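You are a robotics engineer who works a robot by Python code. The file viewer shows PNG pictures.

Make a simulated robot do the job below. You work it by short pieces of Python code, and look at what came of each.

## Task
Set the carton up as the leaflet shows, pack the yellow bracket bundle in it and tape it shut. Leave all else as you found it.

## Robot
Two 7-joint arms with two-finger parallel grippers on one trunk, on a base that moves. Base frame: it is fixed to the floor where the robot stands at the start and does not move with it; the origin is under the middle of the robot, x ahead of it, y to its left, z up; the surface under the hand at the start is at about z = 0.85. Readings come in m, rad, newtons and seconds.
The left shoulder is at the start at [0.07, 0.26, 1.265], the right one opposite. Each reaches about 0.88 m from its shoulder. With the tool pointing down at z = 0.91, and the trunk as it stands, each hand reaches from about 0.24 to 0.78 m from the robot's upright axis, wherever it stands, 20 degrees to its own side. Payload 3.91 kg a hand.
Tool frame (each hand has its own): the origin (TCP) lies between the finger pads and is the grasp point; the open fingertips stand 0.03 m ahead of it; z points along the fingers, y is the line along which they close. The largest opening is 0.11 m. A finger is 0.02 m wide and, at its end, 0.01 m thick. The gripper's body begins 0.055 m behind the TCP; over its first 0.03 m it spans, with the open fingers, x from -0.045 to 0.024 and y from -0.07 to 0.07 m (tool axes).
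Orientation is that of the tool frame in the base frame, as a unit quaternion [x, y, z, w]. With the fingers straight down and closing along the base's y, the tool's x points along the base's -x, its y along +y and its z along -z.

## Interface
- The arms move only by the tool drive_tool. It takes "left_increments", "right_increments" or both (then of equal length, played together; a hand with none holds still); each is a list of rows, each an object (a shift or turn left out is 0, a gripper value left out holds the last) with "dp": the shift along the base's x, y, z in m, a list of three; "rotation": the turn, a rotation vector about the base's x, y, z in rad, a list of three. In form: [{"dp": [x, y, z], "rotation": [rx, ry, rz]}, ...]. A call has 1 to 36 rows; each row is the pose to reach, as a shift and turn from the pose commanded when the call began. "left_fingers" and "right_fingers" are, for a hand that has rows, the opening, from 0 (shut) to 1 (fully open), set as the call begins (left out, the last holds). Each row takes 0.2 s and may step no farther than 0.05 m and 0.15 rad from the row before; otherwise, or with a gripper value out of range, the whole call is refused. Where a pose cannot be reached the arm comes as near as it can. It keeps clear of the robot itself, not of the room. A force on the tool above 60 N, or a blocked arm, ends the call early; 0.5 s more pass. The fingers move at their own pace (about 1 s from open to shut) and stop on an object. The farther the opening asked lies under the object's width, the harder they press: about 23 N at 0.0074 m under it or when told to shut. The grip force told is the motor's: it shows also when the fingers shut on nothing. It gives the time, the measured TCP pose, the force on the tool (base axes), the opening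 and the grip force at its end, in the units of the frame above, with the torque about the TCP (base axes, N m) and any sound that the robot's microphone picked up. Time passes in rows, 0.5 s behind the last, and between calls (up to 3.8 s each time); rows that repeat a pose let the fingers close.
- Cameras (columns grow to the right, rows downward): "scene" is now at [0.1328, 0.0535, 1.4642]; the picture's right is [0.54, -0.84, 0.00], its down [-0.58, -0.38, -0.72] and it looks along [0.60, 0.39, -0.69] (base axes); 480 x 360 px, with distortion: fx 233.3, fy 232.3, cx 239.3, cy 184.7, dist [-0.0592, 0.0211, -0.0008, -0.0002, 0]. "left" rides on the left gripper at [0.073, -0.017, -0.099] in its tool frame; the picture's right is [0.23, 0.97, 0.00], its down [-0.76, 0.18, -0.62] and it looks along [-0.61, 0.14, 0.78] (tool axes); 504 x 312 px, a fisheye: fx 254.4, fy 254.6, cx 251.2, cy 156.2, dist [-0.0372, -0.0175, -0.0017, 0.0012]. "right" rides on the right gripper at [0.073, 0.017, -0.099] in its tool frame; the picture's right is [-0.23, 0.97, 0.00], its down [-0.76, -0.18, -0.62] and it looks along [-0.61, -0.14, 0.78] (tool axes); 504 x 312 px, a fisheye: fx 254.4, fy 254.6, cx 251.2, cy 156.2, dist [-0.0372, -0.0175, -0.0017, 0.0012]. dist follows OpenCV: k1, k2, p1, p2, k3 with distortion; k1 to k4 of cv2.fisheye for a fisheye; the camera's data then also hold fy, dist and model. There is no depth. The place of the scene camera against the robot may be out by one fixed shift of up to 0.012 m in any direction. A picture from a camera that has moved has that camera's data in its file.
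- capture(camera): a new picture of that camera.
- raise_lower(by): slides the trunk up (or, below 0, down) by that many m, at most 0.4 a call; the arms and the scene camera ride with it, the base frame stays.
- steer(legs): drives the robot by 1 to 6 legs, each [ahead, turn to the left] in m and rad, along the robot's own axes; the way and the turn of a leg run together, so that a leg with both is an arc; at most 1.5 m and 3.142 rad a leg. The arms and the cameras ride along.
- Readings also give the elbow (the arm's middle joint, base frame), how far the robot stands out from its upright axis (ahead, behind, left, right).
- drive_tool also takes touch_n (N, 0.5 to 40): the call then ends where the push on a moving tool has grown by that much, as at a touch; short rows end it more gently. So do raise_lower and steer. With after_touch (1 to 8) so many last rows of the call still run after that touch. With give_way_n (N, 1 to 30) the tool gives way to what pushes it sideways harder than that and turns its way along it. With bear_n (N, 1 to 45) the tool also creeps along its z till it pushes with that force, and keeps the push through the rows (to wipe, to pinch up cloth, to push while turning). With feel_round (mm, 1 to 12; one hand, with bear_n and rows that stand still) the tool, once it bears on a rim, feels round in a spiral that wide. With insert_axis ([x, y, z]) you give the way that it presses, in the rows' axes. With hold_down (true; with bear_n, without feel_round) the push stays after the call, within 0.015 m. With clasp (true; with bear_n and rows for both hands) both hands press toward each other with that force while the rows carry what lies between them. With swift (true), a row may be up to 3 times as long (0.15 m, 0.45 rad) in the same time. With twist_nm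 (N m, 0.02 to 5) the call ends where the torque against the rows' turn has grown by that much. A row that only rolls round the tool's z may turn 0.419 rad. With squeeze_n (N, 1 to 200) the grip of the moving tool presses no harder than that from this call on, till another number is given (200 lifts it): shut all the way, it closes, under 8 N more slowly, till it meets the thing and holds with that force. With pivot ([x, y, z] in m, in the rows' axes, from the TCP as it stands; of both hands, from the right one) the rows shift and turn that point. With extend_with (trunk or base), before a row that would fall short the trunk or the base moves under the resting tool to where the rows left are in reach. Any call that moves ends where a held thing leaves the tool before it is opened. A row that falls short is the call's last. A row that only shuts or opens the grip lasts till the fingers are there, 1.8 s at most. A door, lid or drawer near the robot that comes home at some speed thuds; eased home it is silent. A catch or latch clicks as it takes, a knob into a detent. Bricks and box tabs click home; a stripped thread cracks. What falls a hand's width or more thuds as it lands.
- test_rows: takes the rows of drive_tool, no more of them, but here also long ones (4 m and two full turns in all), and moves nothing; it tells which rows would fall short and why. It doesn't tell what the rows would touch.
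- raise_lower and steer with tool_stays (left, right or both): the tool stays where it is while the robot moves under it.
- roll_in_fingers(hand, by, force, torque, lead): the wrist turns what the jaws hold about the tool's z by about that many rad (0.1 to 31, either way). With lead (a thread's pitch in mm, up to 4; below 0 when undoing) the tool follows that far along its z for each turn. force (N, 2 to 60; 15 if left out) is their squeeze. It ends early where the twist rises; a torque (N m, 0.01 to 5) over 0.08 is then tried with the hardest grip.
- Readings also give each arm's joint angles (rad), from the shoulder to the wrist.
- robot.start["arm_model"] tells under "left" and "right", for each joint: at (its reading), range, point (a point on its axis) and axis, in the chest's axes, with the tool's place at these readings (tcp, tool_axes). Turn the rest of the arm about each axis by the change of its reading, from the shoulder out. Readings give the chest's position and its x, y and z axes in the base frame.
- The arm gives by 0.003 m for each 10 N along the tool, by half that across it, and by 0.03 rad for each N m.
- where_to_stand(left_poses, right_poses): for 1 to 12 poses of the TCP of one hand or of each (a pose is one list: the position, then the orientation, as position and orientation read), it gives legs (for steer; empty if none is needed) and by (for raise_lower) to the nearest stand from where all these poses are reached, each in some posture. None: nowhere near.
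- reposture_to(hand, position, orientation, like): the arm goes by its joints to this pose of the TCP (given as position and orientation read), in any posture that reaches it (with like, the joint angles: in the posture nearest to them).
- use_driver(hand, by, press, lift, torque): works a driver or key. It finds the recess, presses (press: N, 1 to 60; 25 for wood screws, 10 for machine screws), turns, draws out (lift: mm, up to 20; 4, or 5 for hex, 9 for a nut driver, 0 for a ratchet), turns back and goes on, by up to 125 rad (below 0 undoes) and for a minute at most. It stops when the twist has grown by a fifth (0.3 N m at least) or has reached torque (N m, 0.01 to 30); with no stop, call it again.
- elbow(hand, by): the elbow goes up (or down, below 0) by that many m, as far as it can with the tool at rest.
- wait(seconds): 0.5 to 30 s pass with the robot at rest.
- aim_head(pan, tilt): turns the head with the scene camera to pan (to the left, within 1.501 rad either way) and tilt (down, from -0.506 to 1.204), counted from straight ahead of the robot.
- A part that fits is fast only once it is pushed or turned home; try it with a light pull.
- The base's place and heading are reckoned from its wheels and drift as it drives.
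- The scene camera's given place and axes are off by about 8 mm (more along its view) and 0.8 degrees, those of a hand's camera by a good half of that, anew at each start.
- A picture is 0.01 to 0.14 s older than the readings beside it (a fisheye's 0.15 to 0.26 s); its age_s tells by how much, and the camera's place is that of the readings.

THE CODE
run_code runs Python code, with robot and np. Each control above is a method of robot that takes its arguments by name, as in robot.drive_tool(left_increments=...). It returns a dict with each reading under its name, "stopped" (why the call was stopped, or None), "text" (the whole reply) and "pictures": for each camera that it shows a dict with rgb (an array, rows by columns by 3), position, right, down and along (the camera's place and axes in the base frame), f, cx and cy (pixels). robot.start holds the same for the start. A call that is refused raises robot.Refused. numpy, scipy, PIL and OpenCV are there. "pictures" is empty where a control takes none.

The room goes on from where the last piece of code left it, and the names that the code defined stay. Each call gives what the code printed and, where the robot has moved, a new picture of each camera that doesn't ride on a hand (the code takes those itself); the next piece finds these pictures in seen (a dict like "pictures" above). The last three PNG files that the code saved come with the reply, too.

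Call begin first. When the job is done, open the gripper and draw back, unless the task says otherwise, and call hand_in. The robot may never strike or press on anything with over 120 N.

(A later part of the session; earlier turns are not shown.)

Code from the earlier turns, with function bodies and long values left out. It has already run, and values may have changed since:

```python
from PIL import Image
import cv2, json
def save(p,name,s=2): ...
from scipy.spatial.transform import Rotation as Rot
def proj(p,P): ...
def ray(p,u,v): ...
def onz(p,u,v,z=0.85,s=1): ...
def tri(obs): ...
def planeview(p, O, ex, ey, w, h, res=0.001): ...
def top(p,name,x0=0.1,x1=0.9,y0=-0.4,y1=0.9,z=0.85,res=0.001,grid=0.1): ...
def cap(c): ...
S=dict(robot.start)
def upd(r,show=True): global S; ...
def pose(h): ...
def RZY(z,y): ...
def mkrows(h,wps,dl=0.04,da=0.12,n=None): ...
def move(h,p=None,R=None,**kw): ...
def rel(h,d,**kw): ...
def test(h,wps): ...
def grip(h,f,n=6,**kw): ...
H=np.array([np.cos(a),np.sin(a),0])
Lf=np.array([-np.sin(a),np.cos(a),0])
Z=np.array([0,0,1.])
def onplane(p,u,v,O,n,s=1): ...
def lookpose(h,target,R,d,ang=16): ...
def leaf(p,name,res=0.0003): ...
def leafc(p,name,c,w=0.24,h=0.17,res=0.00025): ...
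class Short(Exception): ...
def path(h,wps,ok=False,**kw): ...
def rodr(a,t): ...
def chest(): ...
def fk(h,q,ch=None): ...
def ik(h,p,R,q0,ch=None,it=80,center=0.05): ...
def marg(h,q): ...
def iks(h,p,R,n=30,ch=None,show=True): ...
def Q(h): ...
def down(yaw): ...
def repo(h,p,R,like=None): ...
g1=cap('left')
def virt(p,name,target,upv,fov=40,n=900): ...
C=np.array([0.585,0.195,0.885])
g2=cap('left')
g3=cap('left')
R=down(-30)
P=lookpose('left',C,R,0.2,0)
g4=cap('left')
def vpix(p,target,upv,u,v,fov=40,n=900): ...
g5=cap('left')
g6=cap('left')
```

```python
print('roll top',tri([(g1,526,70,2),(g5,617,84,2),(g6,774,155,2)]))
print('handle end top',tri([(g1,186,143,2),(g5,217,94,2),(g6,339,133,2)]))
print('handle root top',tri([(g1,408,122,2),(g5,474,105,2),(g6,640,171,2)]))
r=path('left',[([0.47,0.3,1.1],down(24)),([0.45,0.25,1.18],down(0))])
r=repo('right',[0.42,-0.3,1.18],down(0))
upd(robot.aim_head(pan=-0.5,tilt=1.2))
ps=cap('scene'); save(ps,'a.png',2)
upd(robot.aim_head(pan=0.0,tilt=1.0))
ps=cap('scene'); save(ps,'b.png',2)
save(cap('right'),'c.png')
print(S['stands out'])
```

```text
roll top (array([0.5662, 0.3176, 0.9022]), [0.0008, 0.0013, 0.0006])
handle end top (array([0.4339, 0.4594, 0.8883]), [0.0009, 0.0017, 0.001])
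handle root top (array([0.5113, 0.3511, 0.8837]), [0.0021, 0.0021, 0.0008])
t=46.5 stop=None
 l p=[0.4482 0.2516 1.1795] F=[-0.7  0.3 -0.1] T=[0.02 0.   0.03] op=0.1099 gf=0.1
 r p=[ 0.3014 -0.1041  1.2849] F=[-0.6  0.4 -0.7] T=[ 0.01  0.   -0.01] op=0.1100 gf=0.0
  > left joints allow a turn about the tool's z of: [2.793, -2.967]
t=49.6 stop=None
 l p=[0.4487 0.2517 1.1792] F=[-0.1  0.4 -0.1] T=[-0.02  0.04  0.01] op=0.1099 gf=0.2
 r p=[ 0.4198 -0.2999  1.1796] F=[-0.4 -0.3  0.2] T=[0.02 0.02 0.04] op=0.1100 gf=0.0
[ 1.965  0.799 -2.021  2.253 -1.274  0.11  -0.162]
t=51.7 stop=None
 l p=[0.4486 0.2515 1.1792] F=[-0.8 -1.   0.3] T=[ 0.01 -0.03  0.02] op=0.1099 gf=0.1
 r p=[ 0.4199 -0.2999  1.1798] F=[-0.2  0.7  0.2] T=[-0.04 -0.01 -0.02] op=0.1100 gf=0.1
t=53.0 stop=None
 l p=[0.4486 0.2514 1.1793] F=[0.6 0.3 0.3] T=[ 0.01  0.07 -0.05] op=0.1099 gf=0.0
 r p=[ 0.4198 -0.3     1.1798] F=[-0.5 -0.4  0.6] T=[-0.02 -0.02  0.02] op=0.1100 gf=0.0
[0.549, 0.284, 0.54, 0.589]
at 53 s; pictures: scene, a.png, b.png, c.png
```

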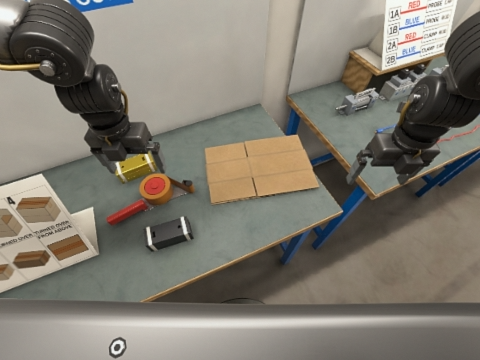

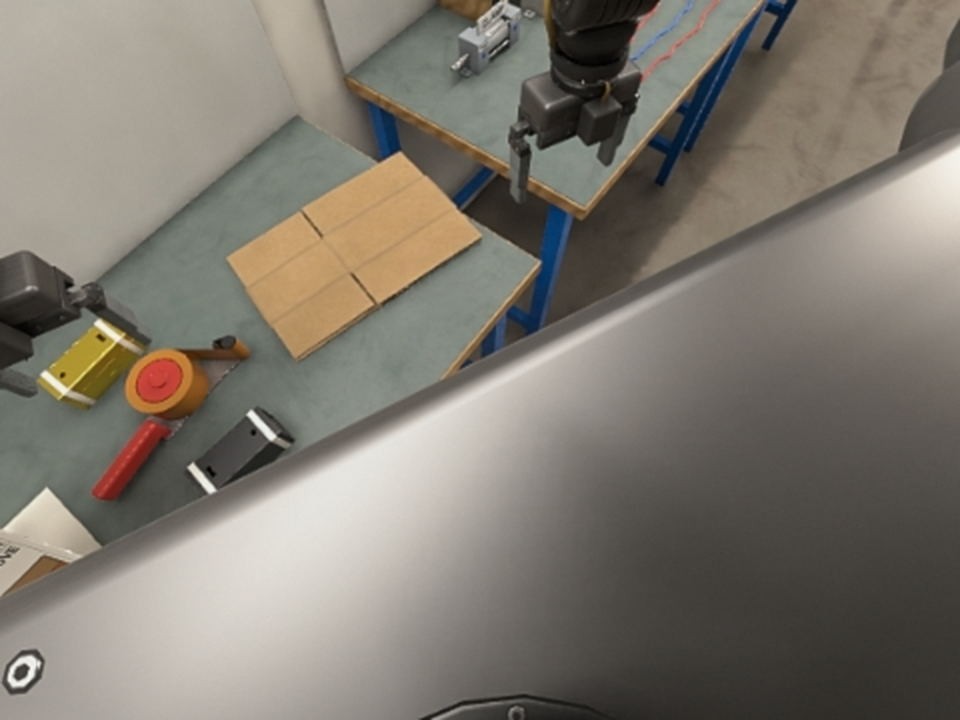

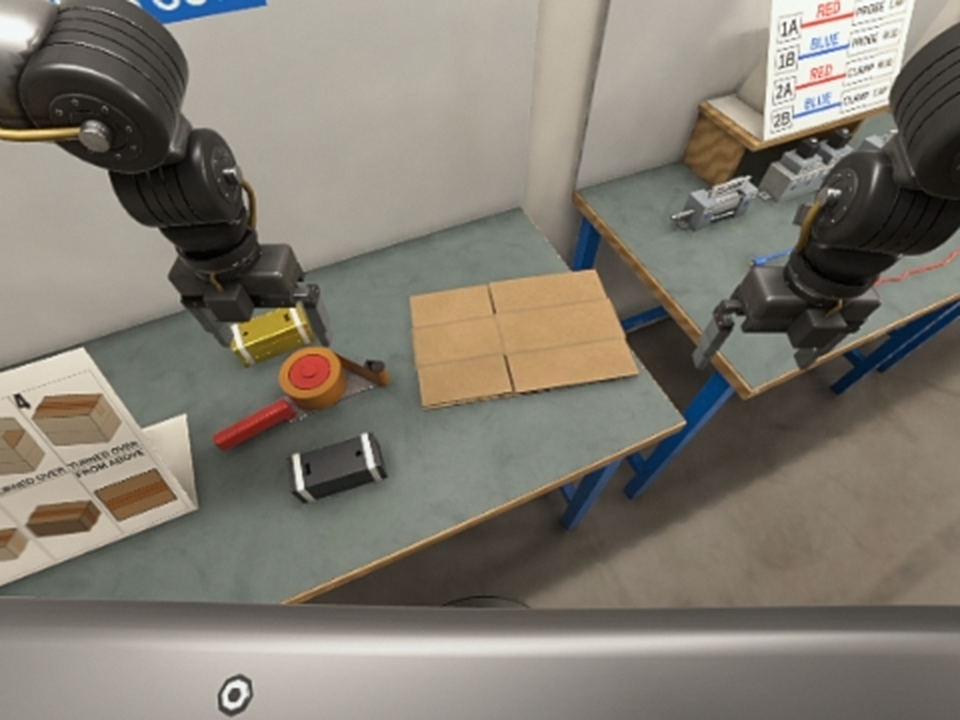

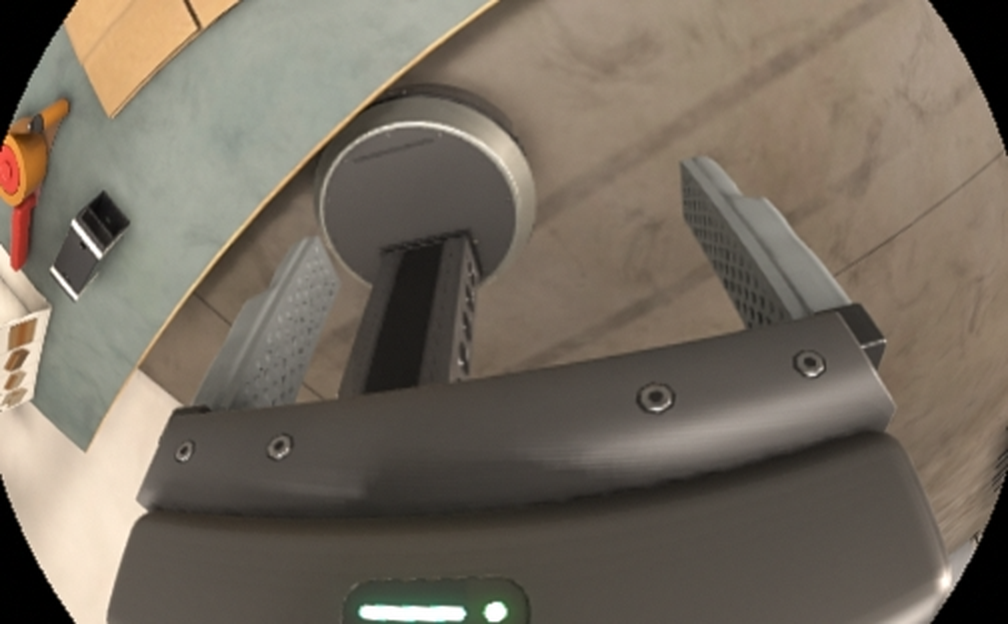

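```python
old_scene=ps
r=robot.steer(legs=[[0,np.radians(-66)],[0.26,0],[0,np.radians(90)]]); print(r['text'])
RT=Rot.from_euler('z',24,degrees=True); RTm=RT.as_matrix()
def toT(v): return RTm.T@np.array(v,float)
def toB(v): return RTm@np.array(v,float)
def upd(r,show=True):
    for k,v in r.items():
        if k=='pictures': continue
        if k.endswith(('_position','_contact_force','_ft_torque','_elbow')) or k=='chest position': v=toT(v)
        elif k.endswith('_orientation'): v=(RT.inv()*Rot.from_quat(v)).as_quat()
        elif k=='chest axes': v=np.array([toT(a) for a in v])
        S[k]=v
    if show:
        s='t=%.1f stop=%s'%(S['time'],r.get('stopped'))
        for h in('left','right'):
            s+='\n %s p=%s F=%s T=%s op=%.4f gf=%.1f'%(h[0],S[h+'_position'],np.round(S[h+'_contact_force'],1),np.round(S[h+'_ft_torque'],2),S[h+'_opening'],S[h+'_gripper_force'])
        print(s)
        known=('time','left_','right_','trunk travel','robot x','stands out','chest','head pan','left joints allow','right joints allow')
        for l in r['text'].split('\n'):
            if not l.startswith(known): print('  >',l)
    return r
_mkrows=mkrows
def mkrows(h,wps,dl=0.04,da=0.12,n=None):
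    return [{'dp':toB(w['dp']).tolist(),'rotation':toB(w['rotation']).tolist()} for w in _mkrows(h,wps,dl,da,n)]
def picT(p):
    p=dict(p)
    for k in('position','right','down','along'): p[k]=toT(p[k])
    return p
def cap(c): return picT(robot.capture(camera=c)['pictures'][c])
def repo(h,p,R,like=None):
    if like is None: like=iks(h,p,R,show=False)[0][0]
    r=upd(robot.reposture_to(hand=h,position=toB(p).tolist(),orientation=(RT*R).as_quat().tolist(),like=list(map(float,like))))
    print(Q(h)); return r
upd(r)
print('gun in T: roller',toT([0.5757,0.1976,0.9024]),'roll',toT([0.5662,0.3176,0.9022]),'hend',toT([0.4339,0.4594,0.8883]),'hroot',toT([0.5113,0.3511,0.8837]))
top(picT(old_scene),'a.png',0.2,1.05,-0.7,0.5)
upd(robot.aim_head(pan=0.0,tilt=0.95))
ps=cap('scene'); top(ps,'b.png',0.2,1.05,-0.7,0.5)
```

```text
time: 61.7
left_position: [0.4048, 0.1726, 1.1799]
left_orientation: [0.976, 0.217, -0.002, -0.002]
left_contact_force: [0.2, 0.0, 0.4]
left_ft_torque: [-0.02, -0.01, 0.0]
left_opening: 0.1099
left_gripper_force: 0.0
left_joint angles: [1.941, 0.637, -2.012, 2.142, -1.237, 0.138, -0.103]
left_elbow: [0.2507, 0.3336, 1.5193]
right_position: [0.6098, -0.3399, 1.179]
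right_orientation: [0.977, 0.215, 0.0, -0.002]
right_contact_force: [-0.2, 0.3, 0.6]
right_ft_torque: [-0.02, -0.04, 0.01]
right_opening: 0.11
right_gripper_force: 0.1
right_joint angles: [1.958, 0.801, -2.019, 2.251, -1.274, 0.106, -0.166]
right_elbow: [0.6234, -0.5654, 1.5091]
trunk travel left (down, up): [-0.926, 0.014]
robot x, y, heading: [0.1034, -0.2431, 0.426]
stands out: [0.549, 0.284, 0.538, 0.59]
chest position: [0.1031, -0.2432, 1.4154]
chest axes: [[0.9081, 0.4187, -0.0003], [-0.4187, 0.9081, 0.0006], [0.0005, -0.0005, 1.0]]
head pan, tilt: [0.0, 1.0]
t=61.7 stop=None
 l p=[ 0.44   -0.007   1.1799] F=[ 0.2 -0.1  0.4] T=[-0.02 -0.    0.  ] op=0.1099 gf=0.0
 r p=[ 0.4188 -0.5585  1.179 ] F=[-0.1  0.4  0.6] T=[-0.03 -0.03  0.01] op=0.1100 gf=0.1
gun in T: roller [ 0.6063 -0.0536  0.9024] roll [0.6464 0.0598 0.9022] hend [0.5832 0.2432 0.8883] hroot [0.6099 0.1128 0.8837]
t=62.8 stop=None
 l p=[ 0.4402 -0.0066  1.1798] F=[-0.1  0.6 -0.5] T=[0.   0.01 0.  ] op=0.1099 gf=0.0
 r p=[ 0.4184 -0.5579  1.1801] F=[-0.6 -0.4  1.1] T=[-0.02 -0.04  0.02] op=0.1100 gf=0.0
at 63 s; pictures: scene, a.png, b.png
```

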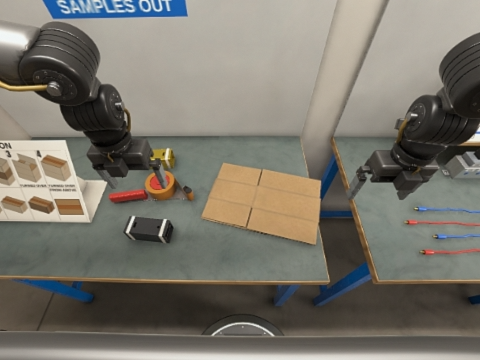

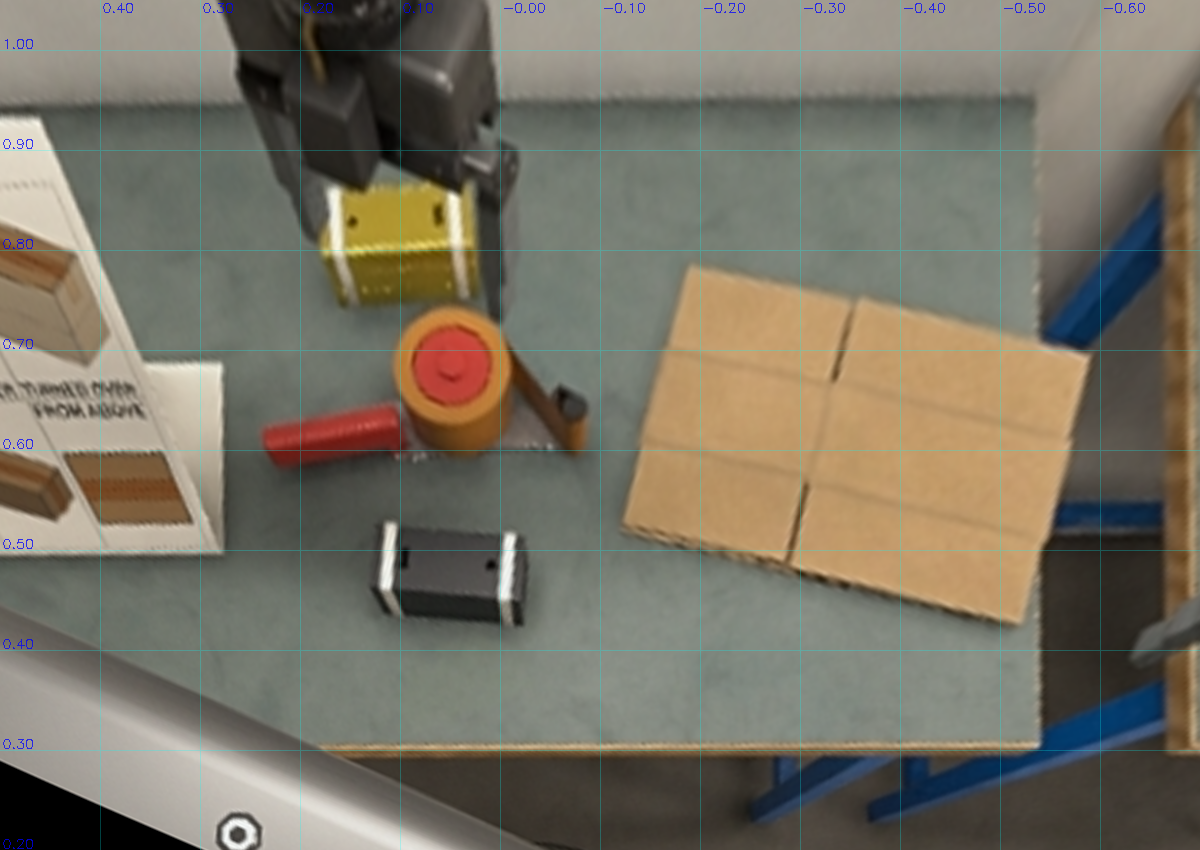

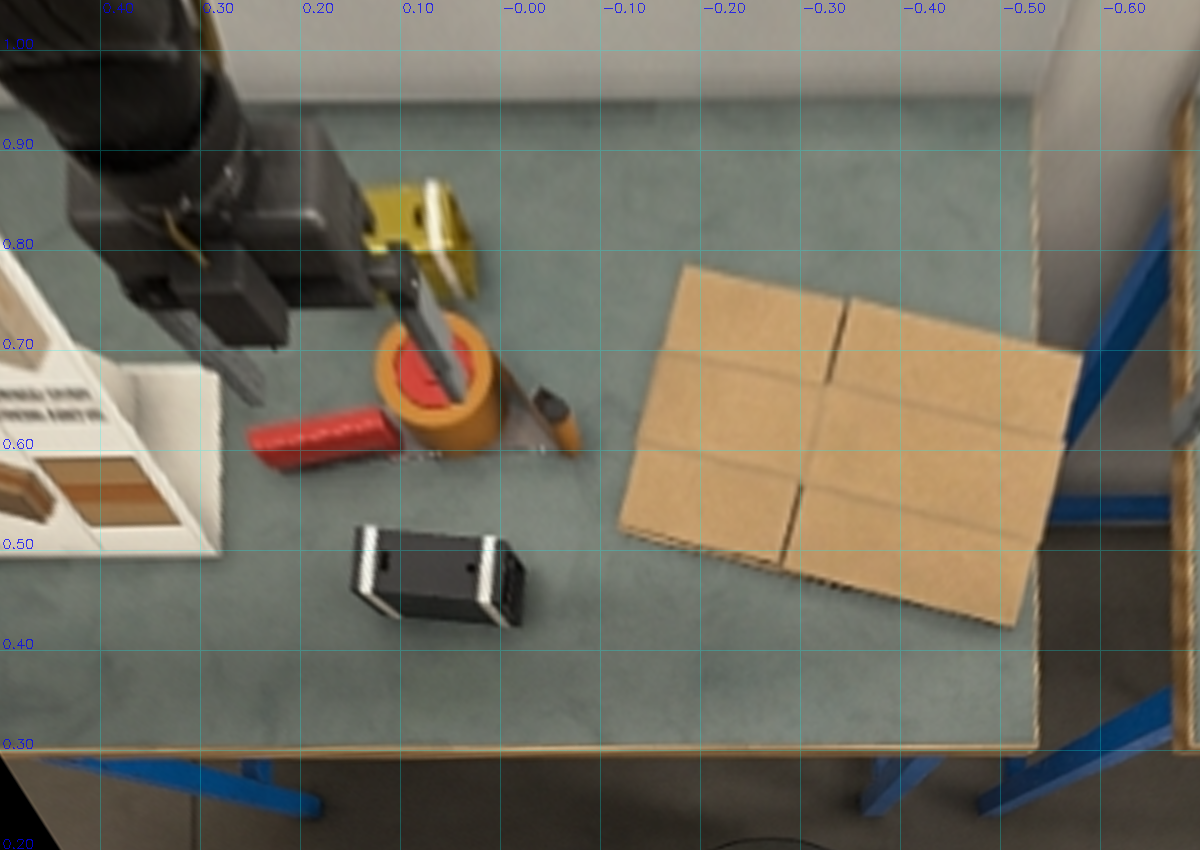

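```python
X=np.array([1.,0,0]); Y=np.array([0,1.,0])
def rx(d): return Rot.from_euler('x',d,degrees=True)
def ry(d): return Rot.from_euler('y',d,degrees=True)
def rz(d): return Rot.from_euler('z',d,degrees=True)
def shot(h):
    p=cap(h); p['tool']=pose(h); p['hand']=h; return p
CS={'left':[],'right':[]}
views=[([0.55,-0.3,1.12],ry(-15)*down(0)),([0.52,-0.36,1.02],ry(-30)*down(0)),([0.55,-0.35,1.05],down(60)),([0.6,-0.32,1.08],down(120)),([0.55,-0.33,1.03],down(-60)),([0.58,-0.3,1.08],down(-110)),([0.62,-0.33,1.03],down(0)),([0.45,-0.33,1.0],ry(-40)*down(0))]
for p,R in views:
    try: move('right',p,R,hold=3,show=False)
    except Short: print('short',p)
    CS['right'].append(shot('right'))
print(Q('right'))
def sheet(ps_,name,cols=3,s=1):
    ims=[np.asarray(p['rgb'] if isinstance(p,dict) else p).astype(np.uint8) for p in ps_]
    while len(ims)%cols: ims.append(np.zeros_like(ims[0]))
    im=np.vstack([np.hstack(ims[i:i+cols]) for i in range(0,len(ims),cols)])
    im=Image.fromarray(im); im.resize((int(im.width*s),int(im.height*s)),Image.LANCZOS).save(name)
sheet(CS['right'],'a.png')
```

```text
short [0.55, -0.33, 1.03]
short [0.58, -0.3, 1.08]
[ 1.47  -0.154 -2.316  1.977 -1.447 -0.935  0.826]
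at 83 s; pictures: scene, a.png
```

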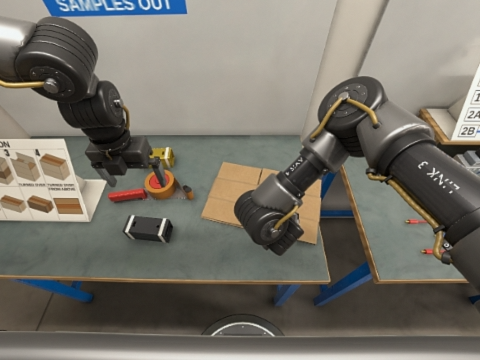

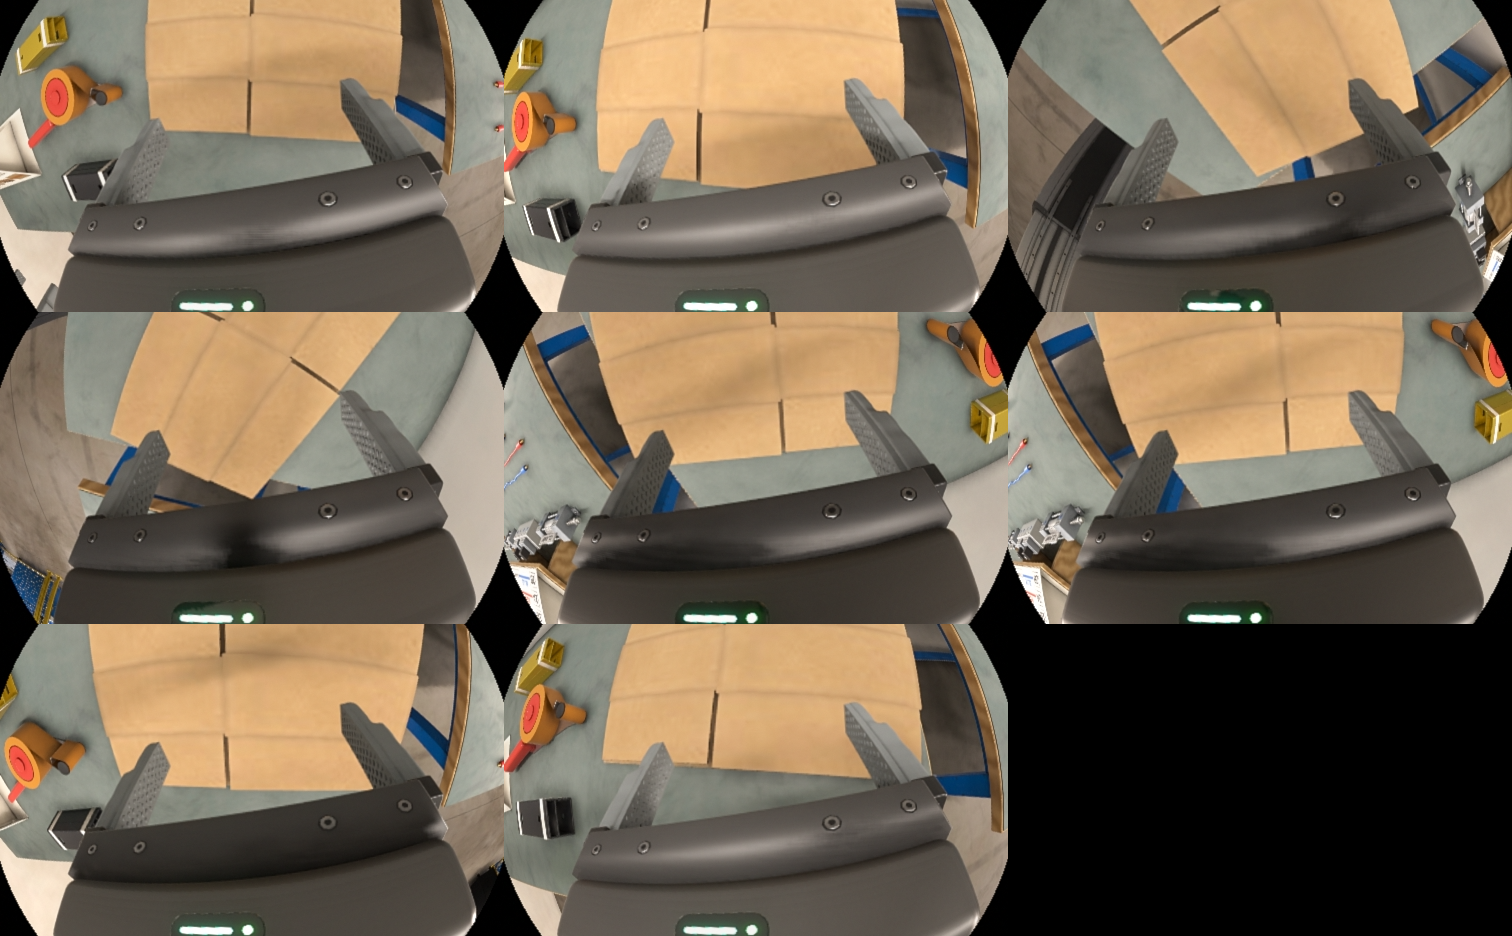

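```python
move('right',[0.45,-0.45,1.1],ry(-20)*down(0),show=False)
repo('right',[0.45,-0.6,1.15],down(0))
views=[([0.55,-0.25,1.12],ry(-15)*down(0)),([0.52,-0.2,1.02],ry(-30)*down(0)),([0.55,-0.2,1.05],down(60)),([0.6,-0.22,1.08],down(120)),([0.62,-0.2,1.03],down(0)),([0.55,-0.2,1.03],down(-60)),([0.58,-0.2,1.08],down(-110)),([0.5,-0.2,1.05],down(-30)),([0.42,-0.2,0.95],ry(-50)*down(0))]
for p,R in views:
    try: move('left',p,R,hold=3,show=False)
    except Short: print('short',p)
    CS['left'].append(shot('left'))
print(Q('left'))
sheet(CS['left'],'a.png')
save(CS['left'][-1],'b.png',3)
```

```text
t=87.2 stop=None
 l p=[ 0.4399 -0.005   1.1804] F=[-0.3 -0.1 -0.4] T=[ 0.02 -0.01 -0.05] op=0.1099 gf=0.0
 r p=[ 0.4507 -0.6002  1.1508] F=[0.6 0.3 0.7] T=[-0.02  0.04 -0.03] op=0.1100 gf=0.0
[ 1.948  0.853 -2.126  2.084 -1.223  0.087 -0.382]
short [0.42, -0.2, 0.95]
[ 1.368 -0.361 -2.56   1.862 -1.457 -1.016  1.028]
at 112 s; pictures: scene, a.png, b.png
```

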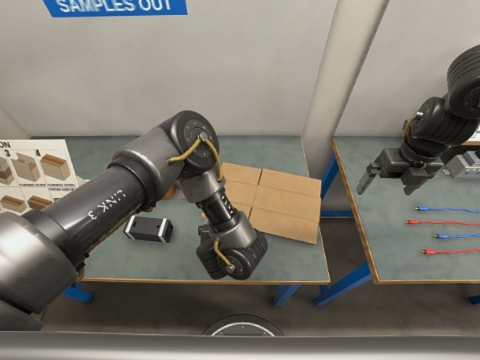

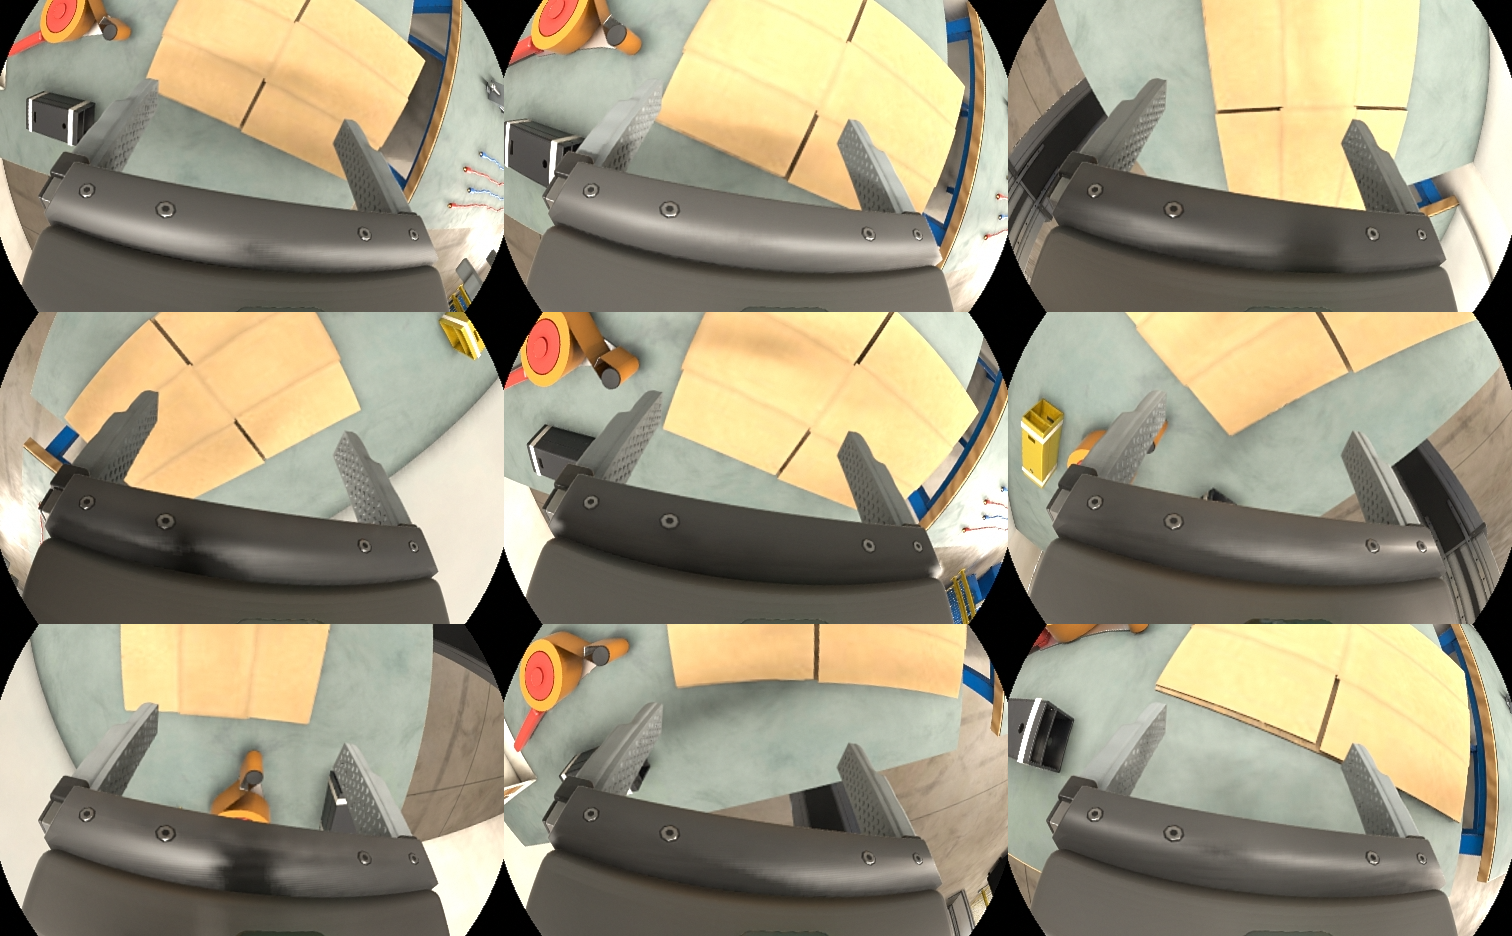

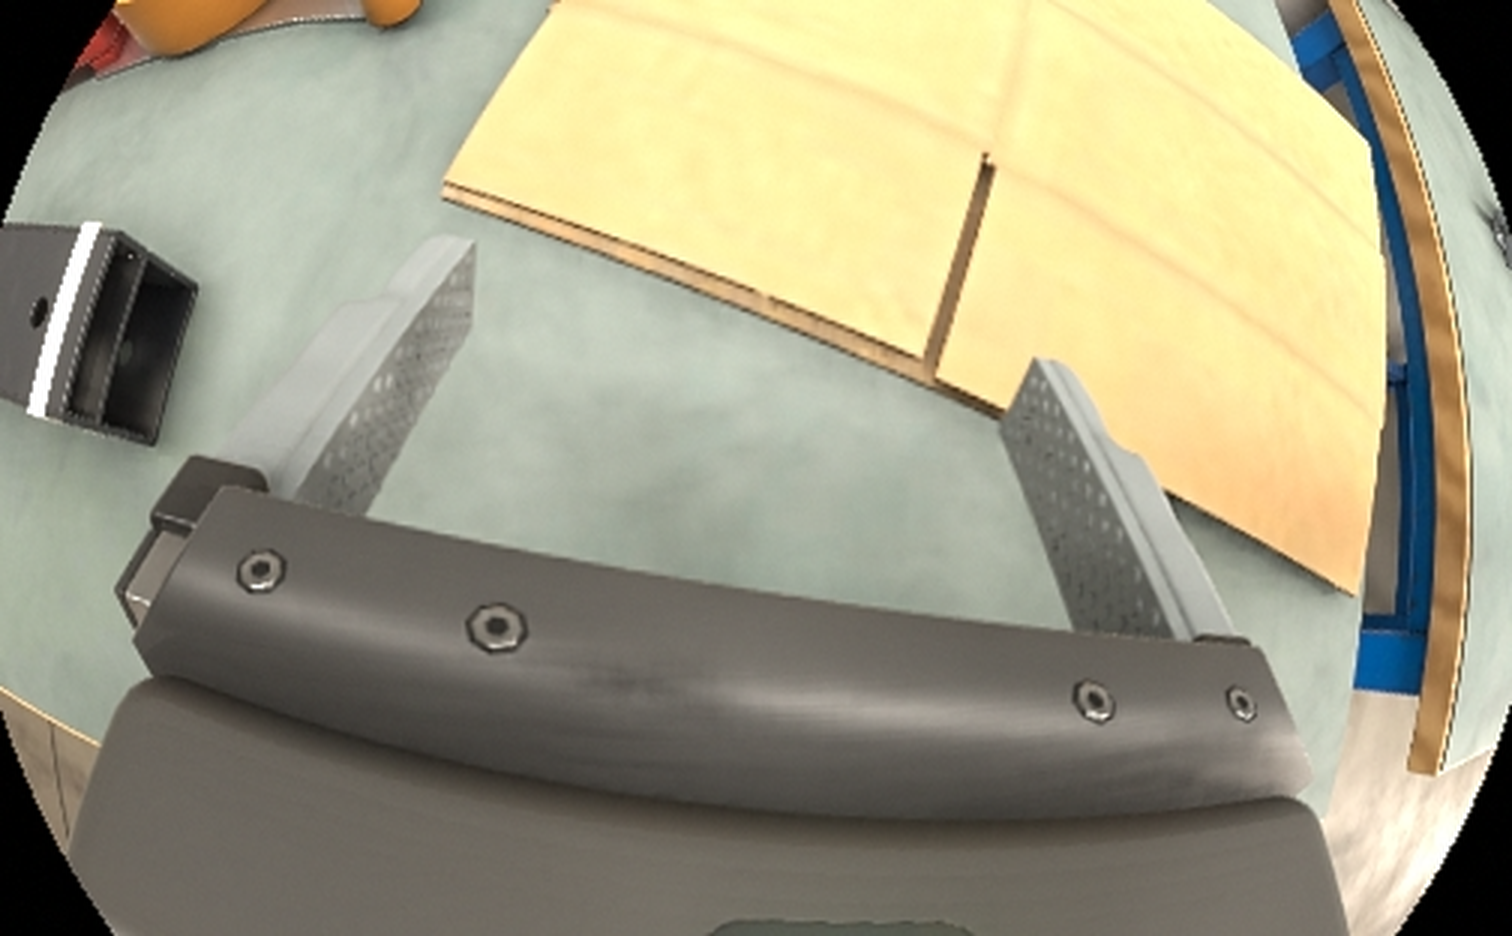

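```python
from scipy.optimize import least_squares
move('left',[0.45,-0.15,1.08],ry(-20)*down(0),show=False,ok=True)
repo('left',[0.45,0.05,1.15],down(0))
def gmask(h):
    m=np.zeros((312,504),np.uint8)
    poly=np.array([(60,5),(440,5),(490,100),(490,200),(420,200),(372,125),(345,110),(326,140),(348,200),(130,165),(165,110),(165,70),(135,72),(60,150),(35,180),(12,180),(15,100)])
    if h=='right': poly=poly*np.array([-1,1])+np.array([503,0])
    cv2.fillPoly(m,[poly.astype(np.int32)],255); return m
def tv(p,z,res=0.001,mask=None):
    q=dict(p)
    if mask is not None: q['rgb']=np.dstack([mask]*3)
    return planeview(q,[0.95,0.1,z],[0,-1,0],[-1,0,0],0.7,0.65,res)
def calib_matches(L,h):
    V=[];Mk=[]
    for p in L:
        g=cv2.cvtColor(tv(p,0.856),cv2.COLOR_RGB2GRAY).astype(np.float32)
        g=cv2.GaussianBlur(g,(0,0),1.0)-cv2.GaussianBlur(g,(0,0),8)
        V.append(g); Mk.append(cv2.erode((tv(p,0.856,mask=gmask(h))[...,0]>200).astype(np.uint8),np.ones((35,35))))
    tracks=[]; w=15; s=12
    ok=np.zeros_like(Mk[0]); ok[30:620,170:615]=1
    used=np.ones_like(ok)
    for i in range(len(L)):
        c=cv2.goodFeaturesToTrack(np.clip(V[i],-25,25),60,0.003,14,mask=Mk[i]&ok&used,blockSize=9)
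        if c is None: continue
        for (u,v) in c[:,0].astype(int):
            t=V[i][v-w:v+w+1,u-w:u+w+1]; tr=[(i,float(u),float(v))]
            for j in range(len(L)):
                if j==i or not Mk[j][v,u]: continue
                cc=cv2.matchTemplate(V[j][v-w-s:v+w+s+1,u-w-s:u+w+s+1],t,cv2.TM_CCOEFF_NORMED)
                b,a=np.unravel_index(cc.argmax(),cc.shape)
                if cc.max()<0.7 or min(a,b)==0 or max(a,b)==2*s: continue
                c2=cc.copy(); c2[max(0,b-4):b+5,max(0,a-4):a+5]=0
                if c2.max()>cc.max()-0.08: continue
                da=0.5*(cc[b,a-1]-cc[b,a+1])/(cc[b,a-1]-2*cc[b,a]+cc[b,a+1]); db=0.5*(cc[b-1,a]-cc[b+1,a])/(cc[b-1,a]-2*cc[b,a]+cc[b+1,a])
                tr.append((j,u+a-s+da,v+b-s+db))
            if len(tr)>=3:
                tracks.append([(j,proj(L[j],np.array([0.95-b*0.001,0.1-a*0.001,0.856]))) for j,a,b in tr]); cv2.circle(used,(int(u),int(v)),10,0,-1)
    return tracks
def corr(p,x):
    q=dict(p); A=np.stack([p['right'],p['down'],p['along']],1)
    q['position']=p['position']+A@x[:3]; A2=A@Rot.from_rotvec(x[3:6]).as_matrix()
    q['right'],q['down'],q['along']=A2.T; return q
def calib(L,tracks):
    loc=[[(j,np.stack([L[j]['right'],L[j]['down'],L[j]['along']])@ray(L[j],*uv)) for j,uv in t] for t in tracks]
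    def f(x,ret=False):
        Lc=[corr(p,x) for p in L]; A=[np.stack([p['right'],p['down'],p['along']],1) for p in Lc]; out=[];Ps=[]
        for t in loc:
            Ms=[];AA=np.zeros((3,3));b=np.zeros(3)
            for j,c in t:
                w=A[j]@c; m=np.eye(3)-np.outer(w,w); Ms.append(m); AA+=m; b+=m@Lc[j]['position']
            P=np.linalg.solve(AA+1e-9*np.eye(3),b); Ps.append(P)
            for (j,c),m in zip(t,Ms): out.append(m@(P-Lc[j]['position'])*1000)
        if ret: return np.array(Ps),np.array(out)
        return np.r_[np.concatenate(out),x[:3]/0.005*0.5,x[3:]/0.008*0.5]
    r=least_squares(f,np.zeros(6),loss='soft_l1',f_scale=0.4,x_scale=0.005)
    Ps,o=f(r.x,True); _,o0=f(np.zeros(6),True)
    print(len(tracks),'x',r.x,'med res',np.median(np.linalg.norm(o0,axis=1)),'->',np.median(np.linalg.norm(o,axis=1)))
    return r.x,Ps
CX={}
for h in('left','right'):
    tr=calib_matches(CS[h],h); CX[h],Ps=calib(CS[h],tr); print(np.round(np.sort(Ps[:,2]),4))
```

```text
t=115.8 stop=None
 l p=[0.4503 0.0509 1.1503] F=[-0.8  0.5  0.2] T=[-0.01 -0.01  0.  ] op=0.1099 gf=0.0
 r p=[ 0.4508 -0.601   1.1501] F=[ 0.5 -0.2 -0.3] T=[-0.   -0.01 -0.02] op=0.1100 gf=0.0
[ 1.946  0.764 -2.1    2.084 -1.208  0.105 -0.321]
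96 x [-0.0011  0.0027  0.0001 -0.0156  0.0081 -0.0062] med res 3.1524666163248076 -> 0.8386471060309391
[0.8357 0.8382 0.8384 0.8396 0.84   0.8417 0.8419 0.8423 0.8424 0.8424 0.8425 0.8431 0.8481 0.8486 0.8486 0.8487 0.849  0.8491 0.8492 0.8492 0.8492
 0.8493 0.8493 0.8494 0.8495 0.8495 0.8496 0.8498 0.8499 0.8499 0.8499 0.8499 0.85   0.8501 0.8501 0.8504 0.8506 0.8506 0.8508 0.8511 0.8514 0.8524
 0.8535 0.855  0.8551 0.8577 0.8578 0.8579 0.8583 0.8584 0.859  0.8592 0.86   0.8603 0.8609 0.8613 0.8614 0.8623 0.8624 0.8625 0.8625 0.8626 0.8627
 0.8627 0.8628 0.8629 0.8629 0.8629 0.863  0.863  0.863  0.8631 0.8632 0.8632 0.8633 0.8633 0.8633 0.8634 0.8634 0.8634 0.8635 0.8637 0.8637 0.8639
 0.8639 0.8639 0.864  0.864  0.8643 0.8644 0.8644 0.8644 0.8647 0.865  0.8651 0.8656]
117 x [ 0.0022  0.0003 -0.0037 -0.0175  0.0067 -0.0188] med res 1.9772846703839306 -> 1.0532952782928433
[0.8457 0.8463 0.8465 0.8473 0.8475 0.8477 0.8477 0.8484 0.8487 0.849  0.8491 0.8493 0.8495 0.8497 0.8499 0.8501 0.8509 0.8511 0.8511 0.852  0.8522
 0.8531 0.8543 0.8547 0.8553 0.8554 0.8554 0.8556 0.8556 0.8556 0.8557 0.8557 0.8562 0.8562 0.8563 0.8564 0.8565 0.8567 0.857  0.8572 0.8574 0.8581
 0.8583 0.8586 0.8586 0.8587 0.859  0.8591 0.8597 0.8598 0.8599 0.86   0.8602 0.8603 0.8604 0.8604 0.8604 0.8604 0.8604 0.8605 0.8606 0.8606 0.8607
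 0.8608 0.8608 0.8608 0.8608 0.8609 0.8609 0.8609 0.8609 0.861  0.861  0.861  0.861  0.8611 0.8612 0.8612 0.8612 0.8612 0.8612 0.8613 0.8614 0.8614
 0.8615 0.8615 0.8616 0.8617 0.8619 0.8621 0.8622 0.8623 0.8623 0.8624 0.8624 0.8627 0.8627 0.8629 0.8629 0.8632 0.8633 0.8633 0.8634 0.8637 0.8639
 0.8639 0.864  0.8641 0.8643 0.8643 0.8643 0.8646 0.8649 0.8651 0.8654 0.8665 0.8677]
at 116 s; pictures: scene
```

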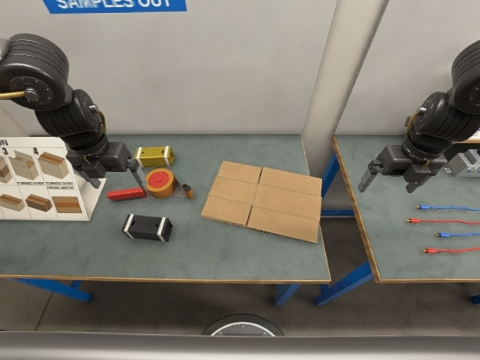

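```python
CX['scene']=np.zeros(6)
def cap(c): return corr(picT(robot.capture(camera=c)['pictures'][c]),CX[c])
CC={h:[corr(p,CX[h]) for p in CS[h]] for h in CS}
top(CC['left'][0],'a.png',0.38,0.82,-0.62,-0.08,z=0.86,res=0.0004,grid=0.05)
top(CC['right'][4],'b.png',0.38,0.82,-0.62,-0.08,z=0.86,res=0.0004,grid=0.05)
ps=cap('scene'); top(ps,'c.png',0.38,0.82,-0.62,-0.08,z=0.86,res=0.0004,grid=0.05)
```

```text
at 116 s; pictures: a.png, b.png, c.png
```

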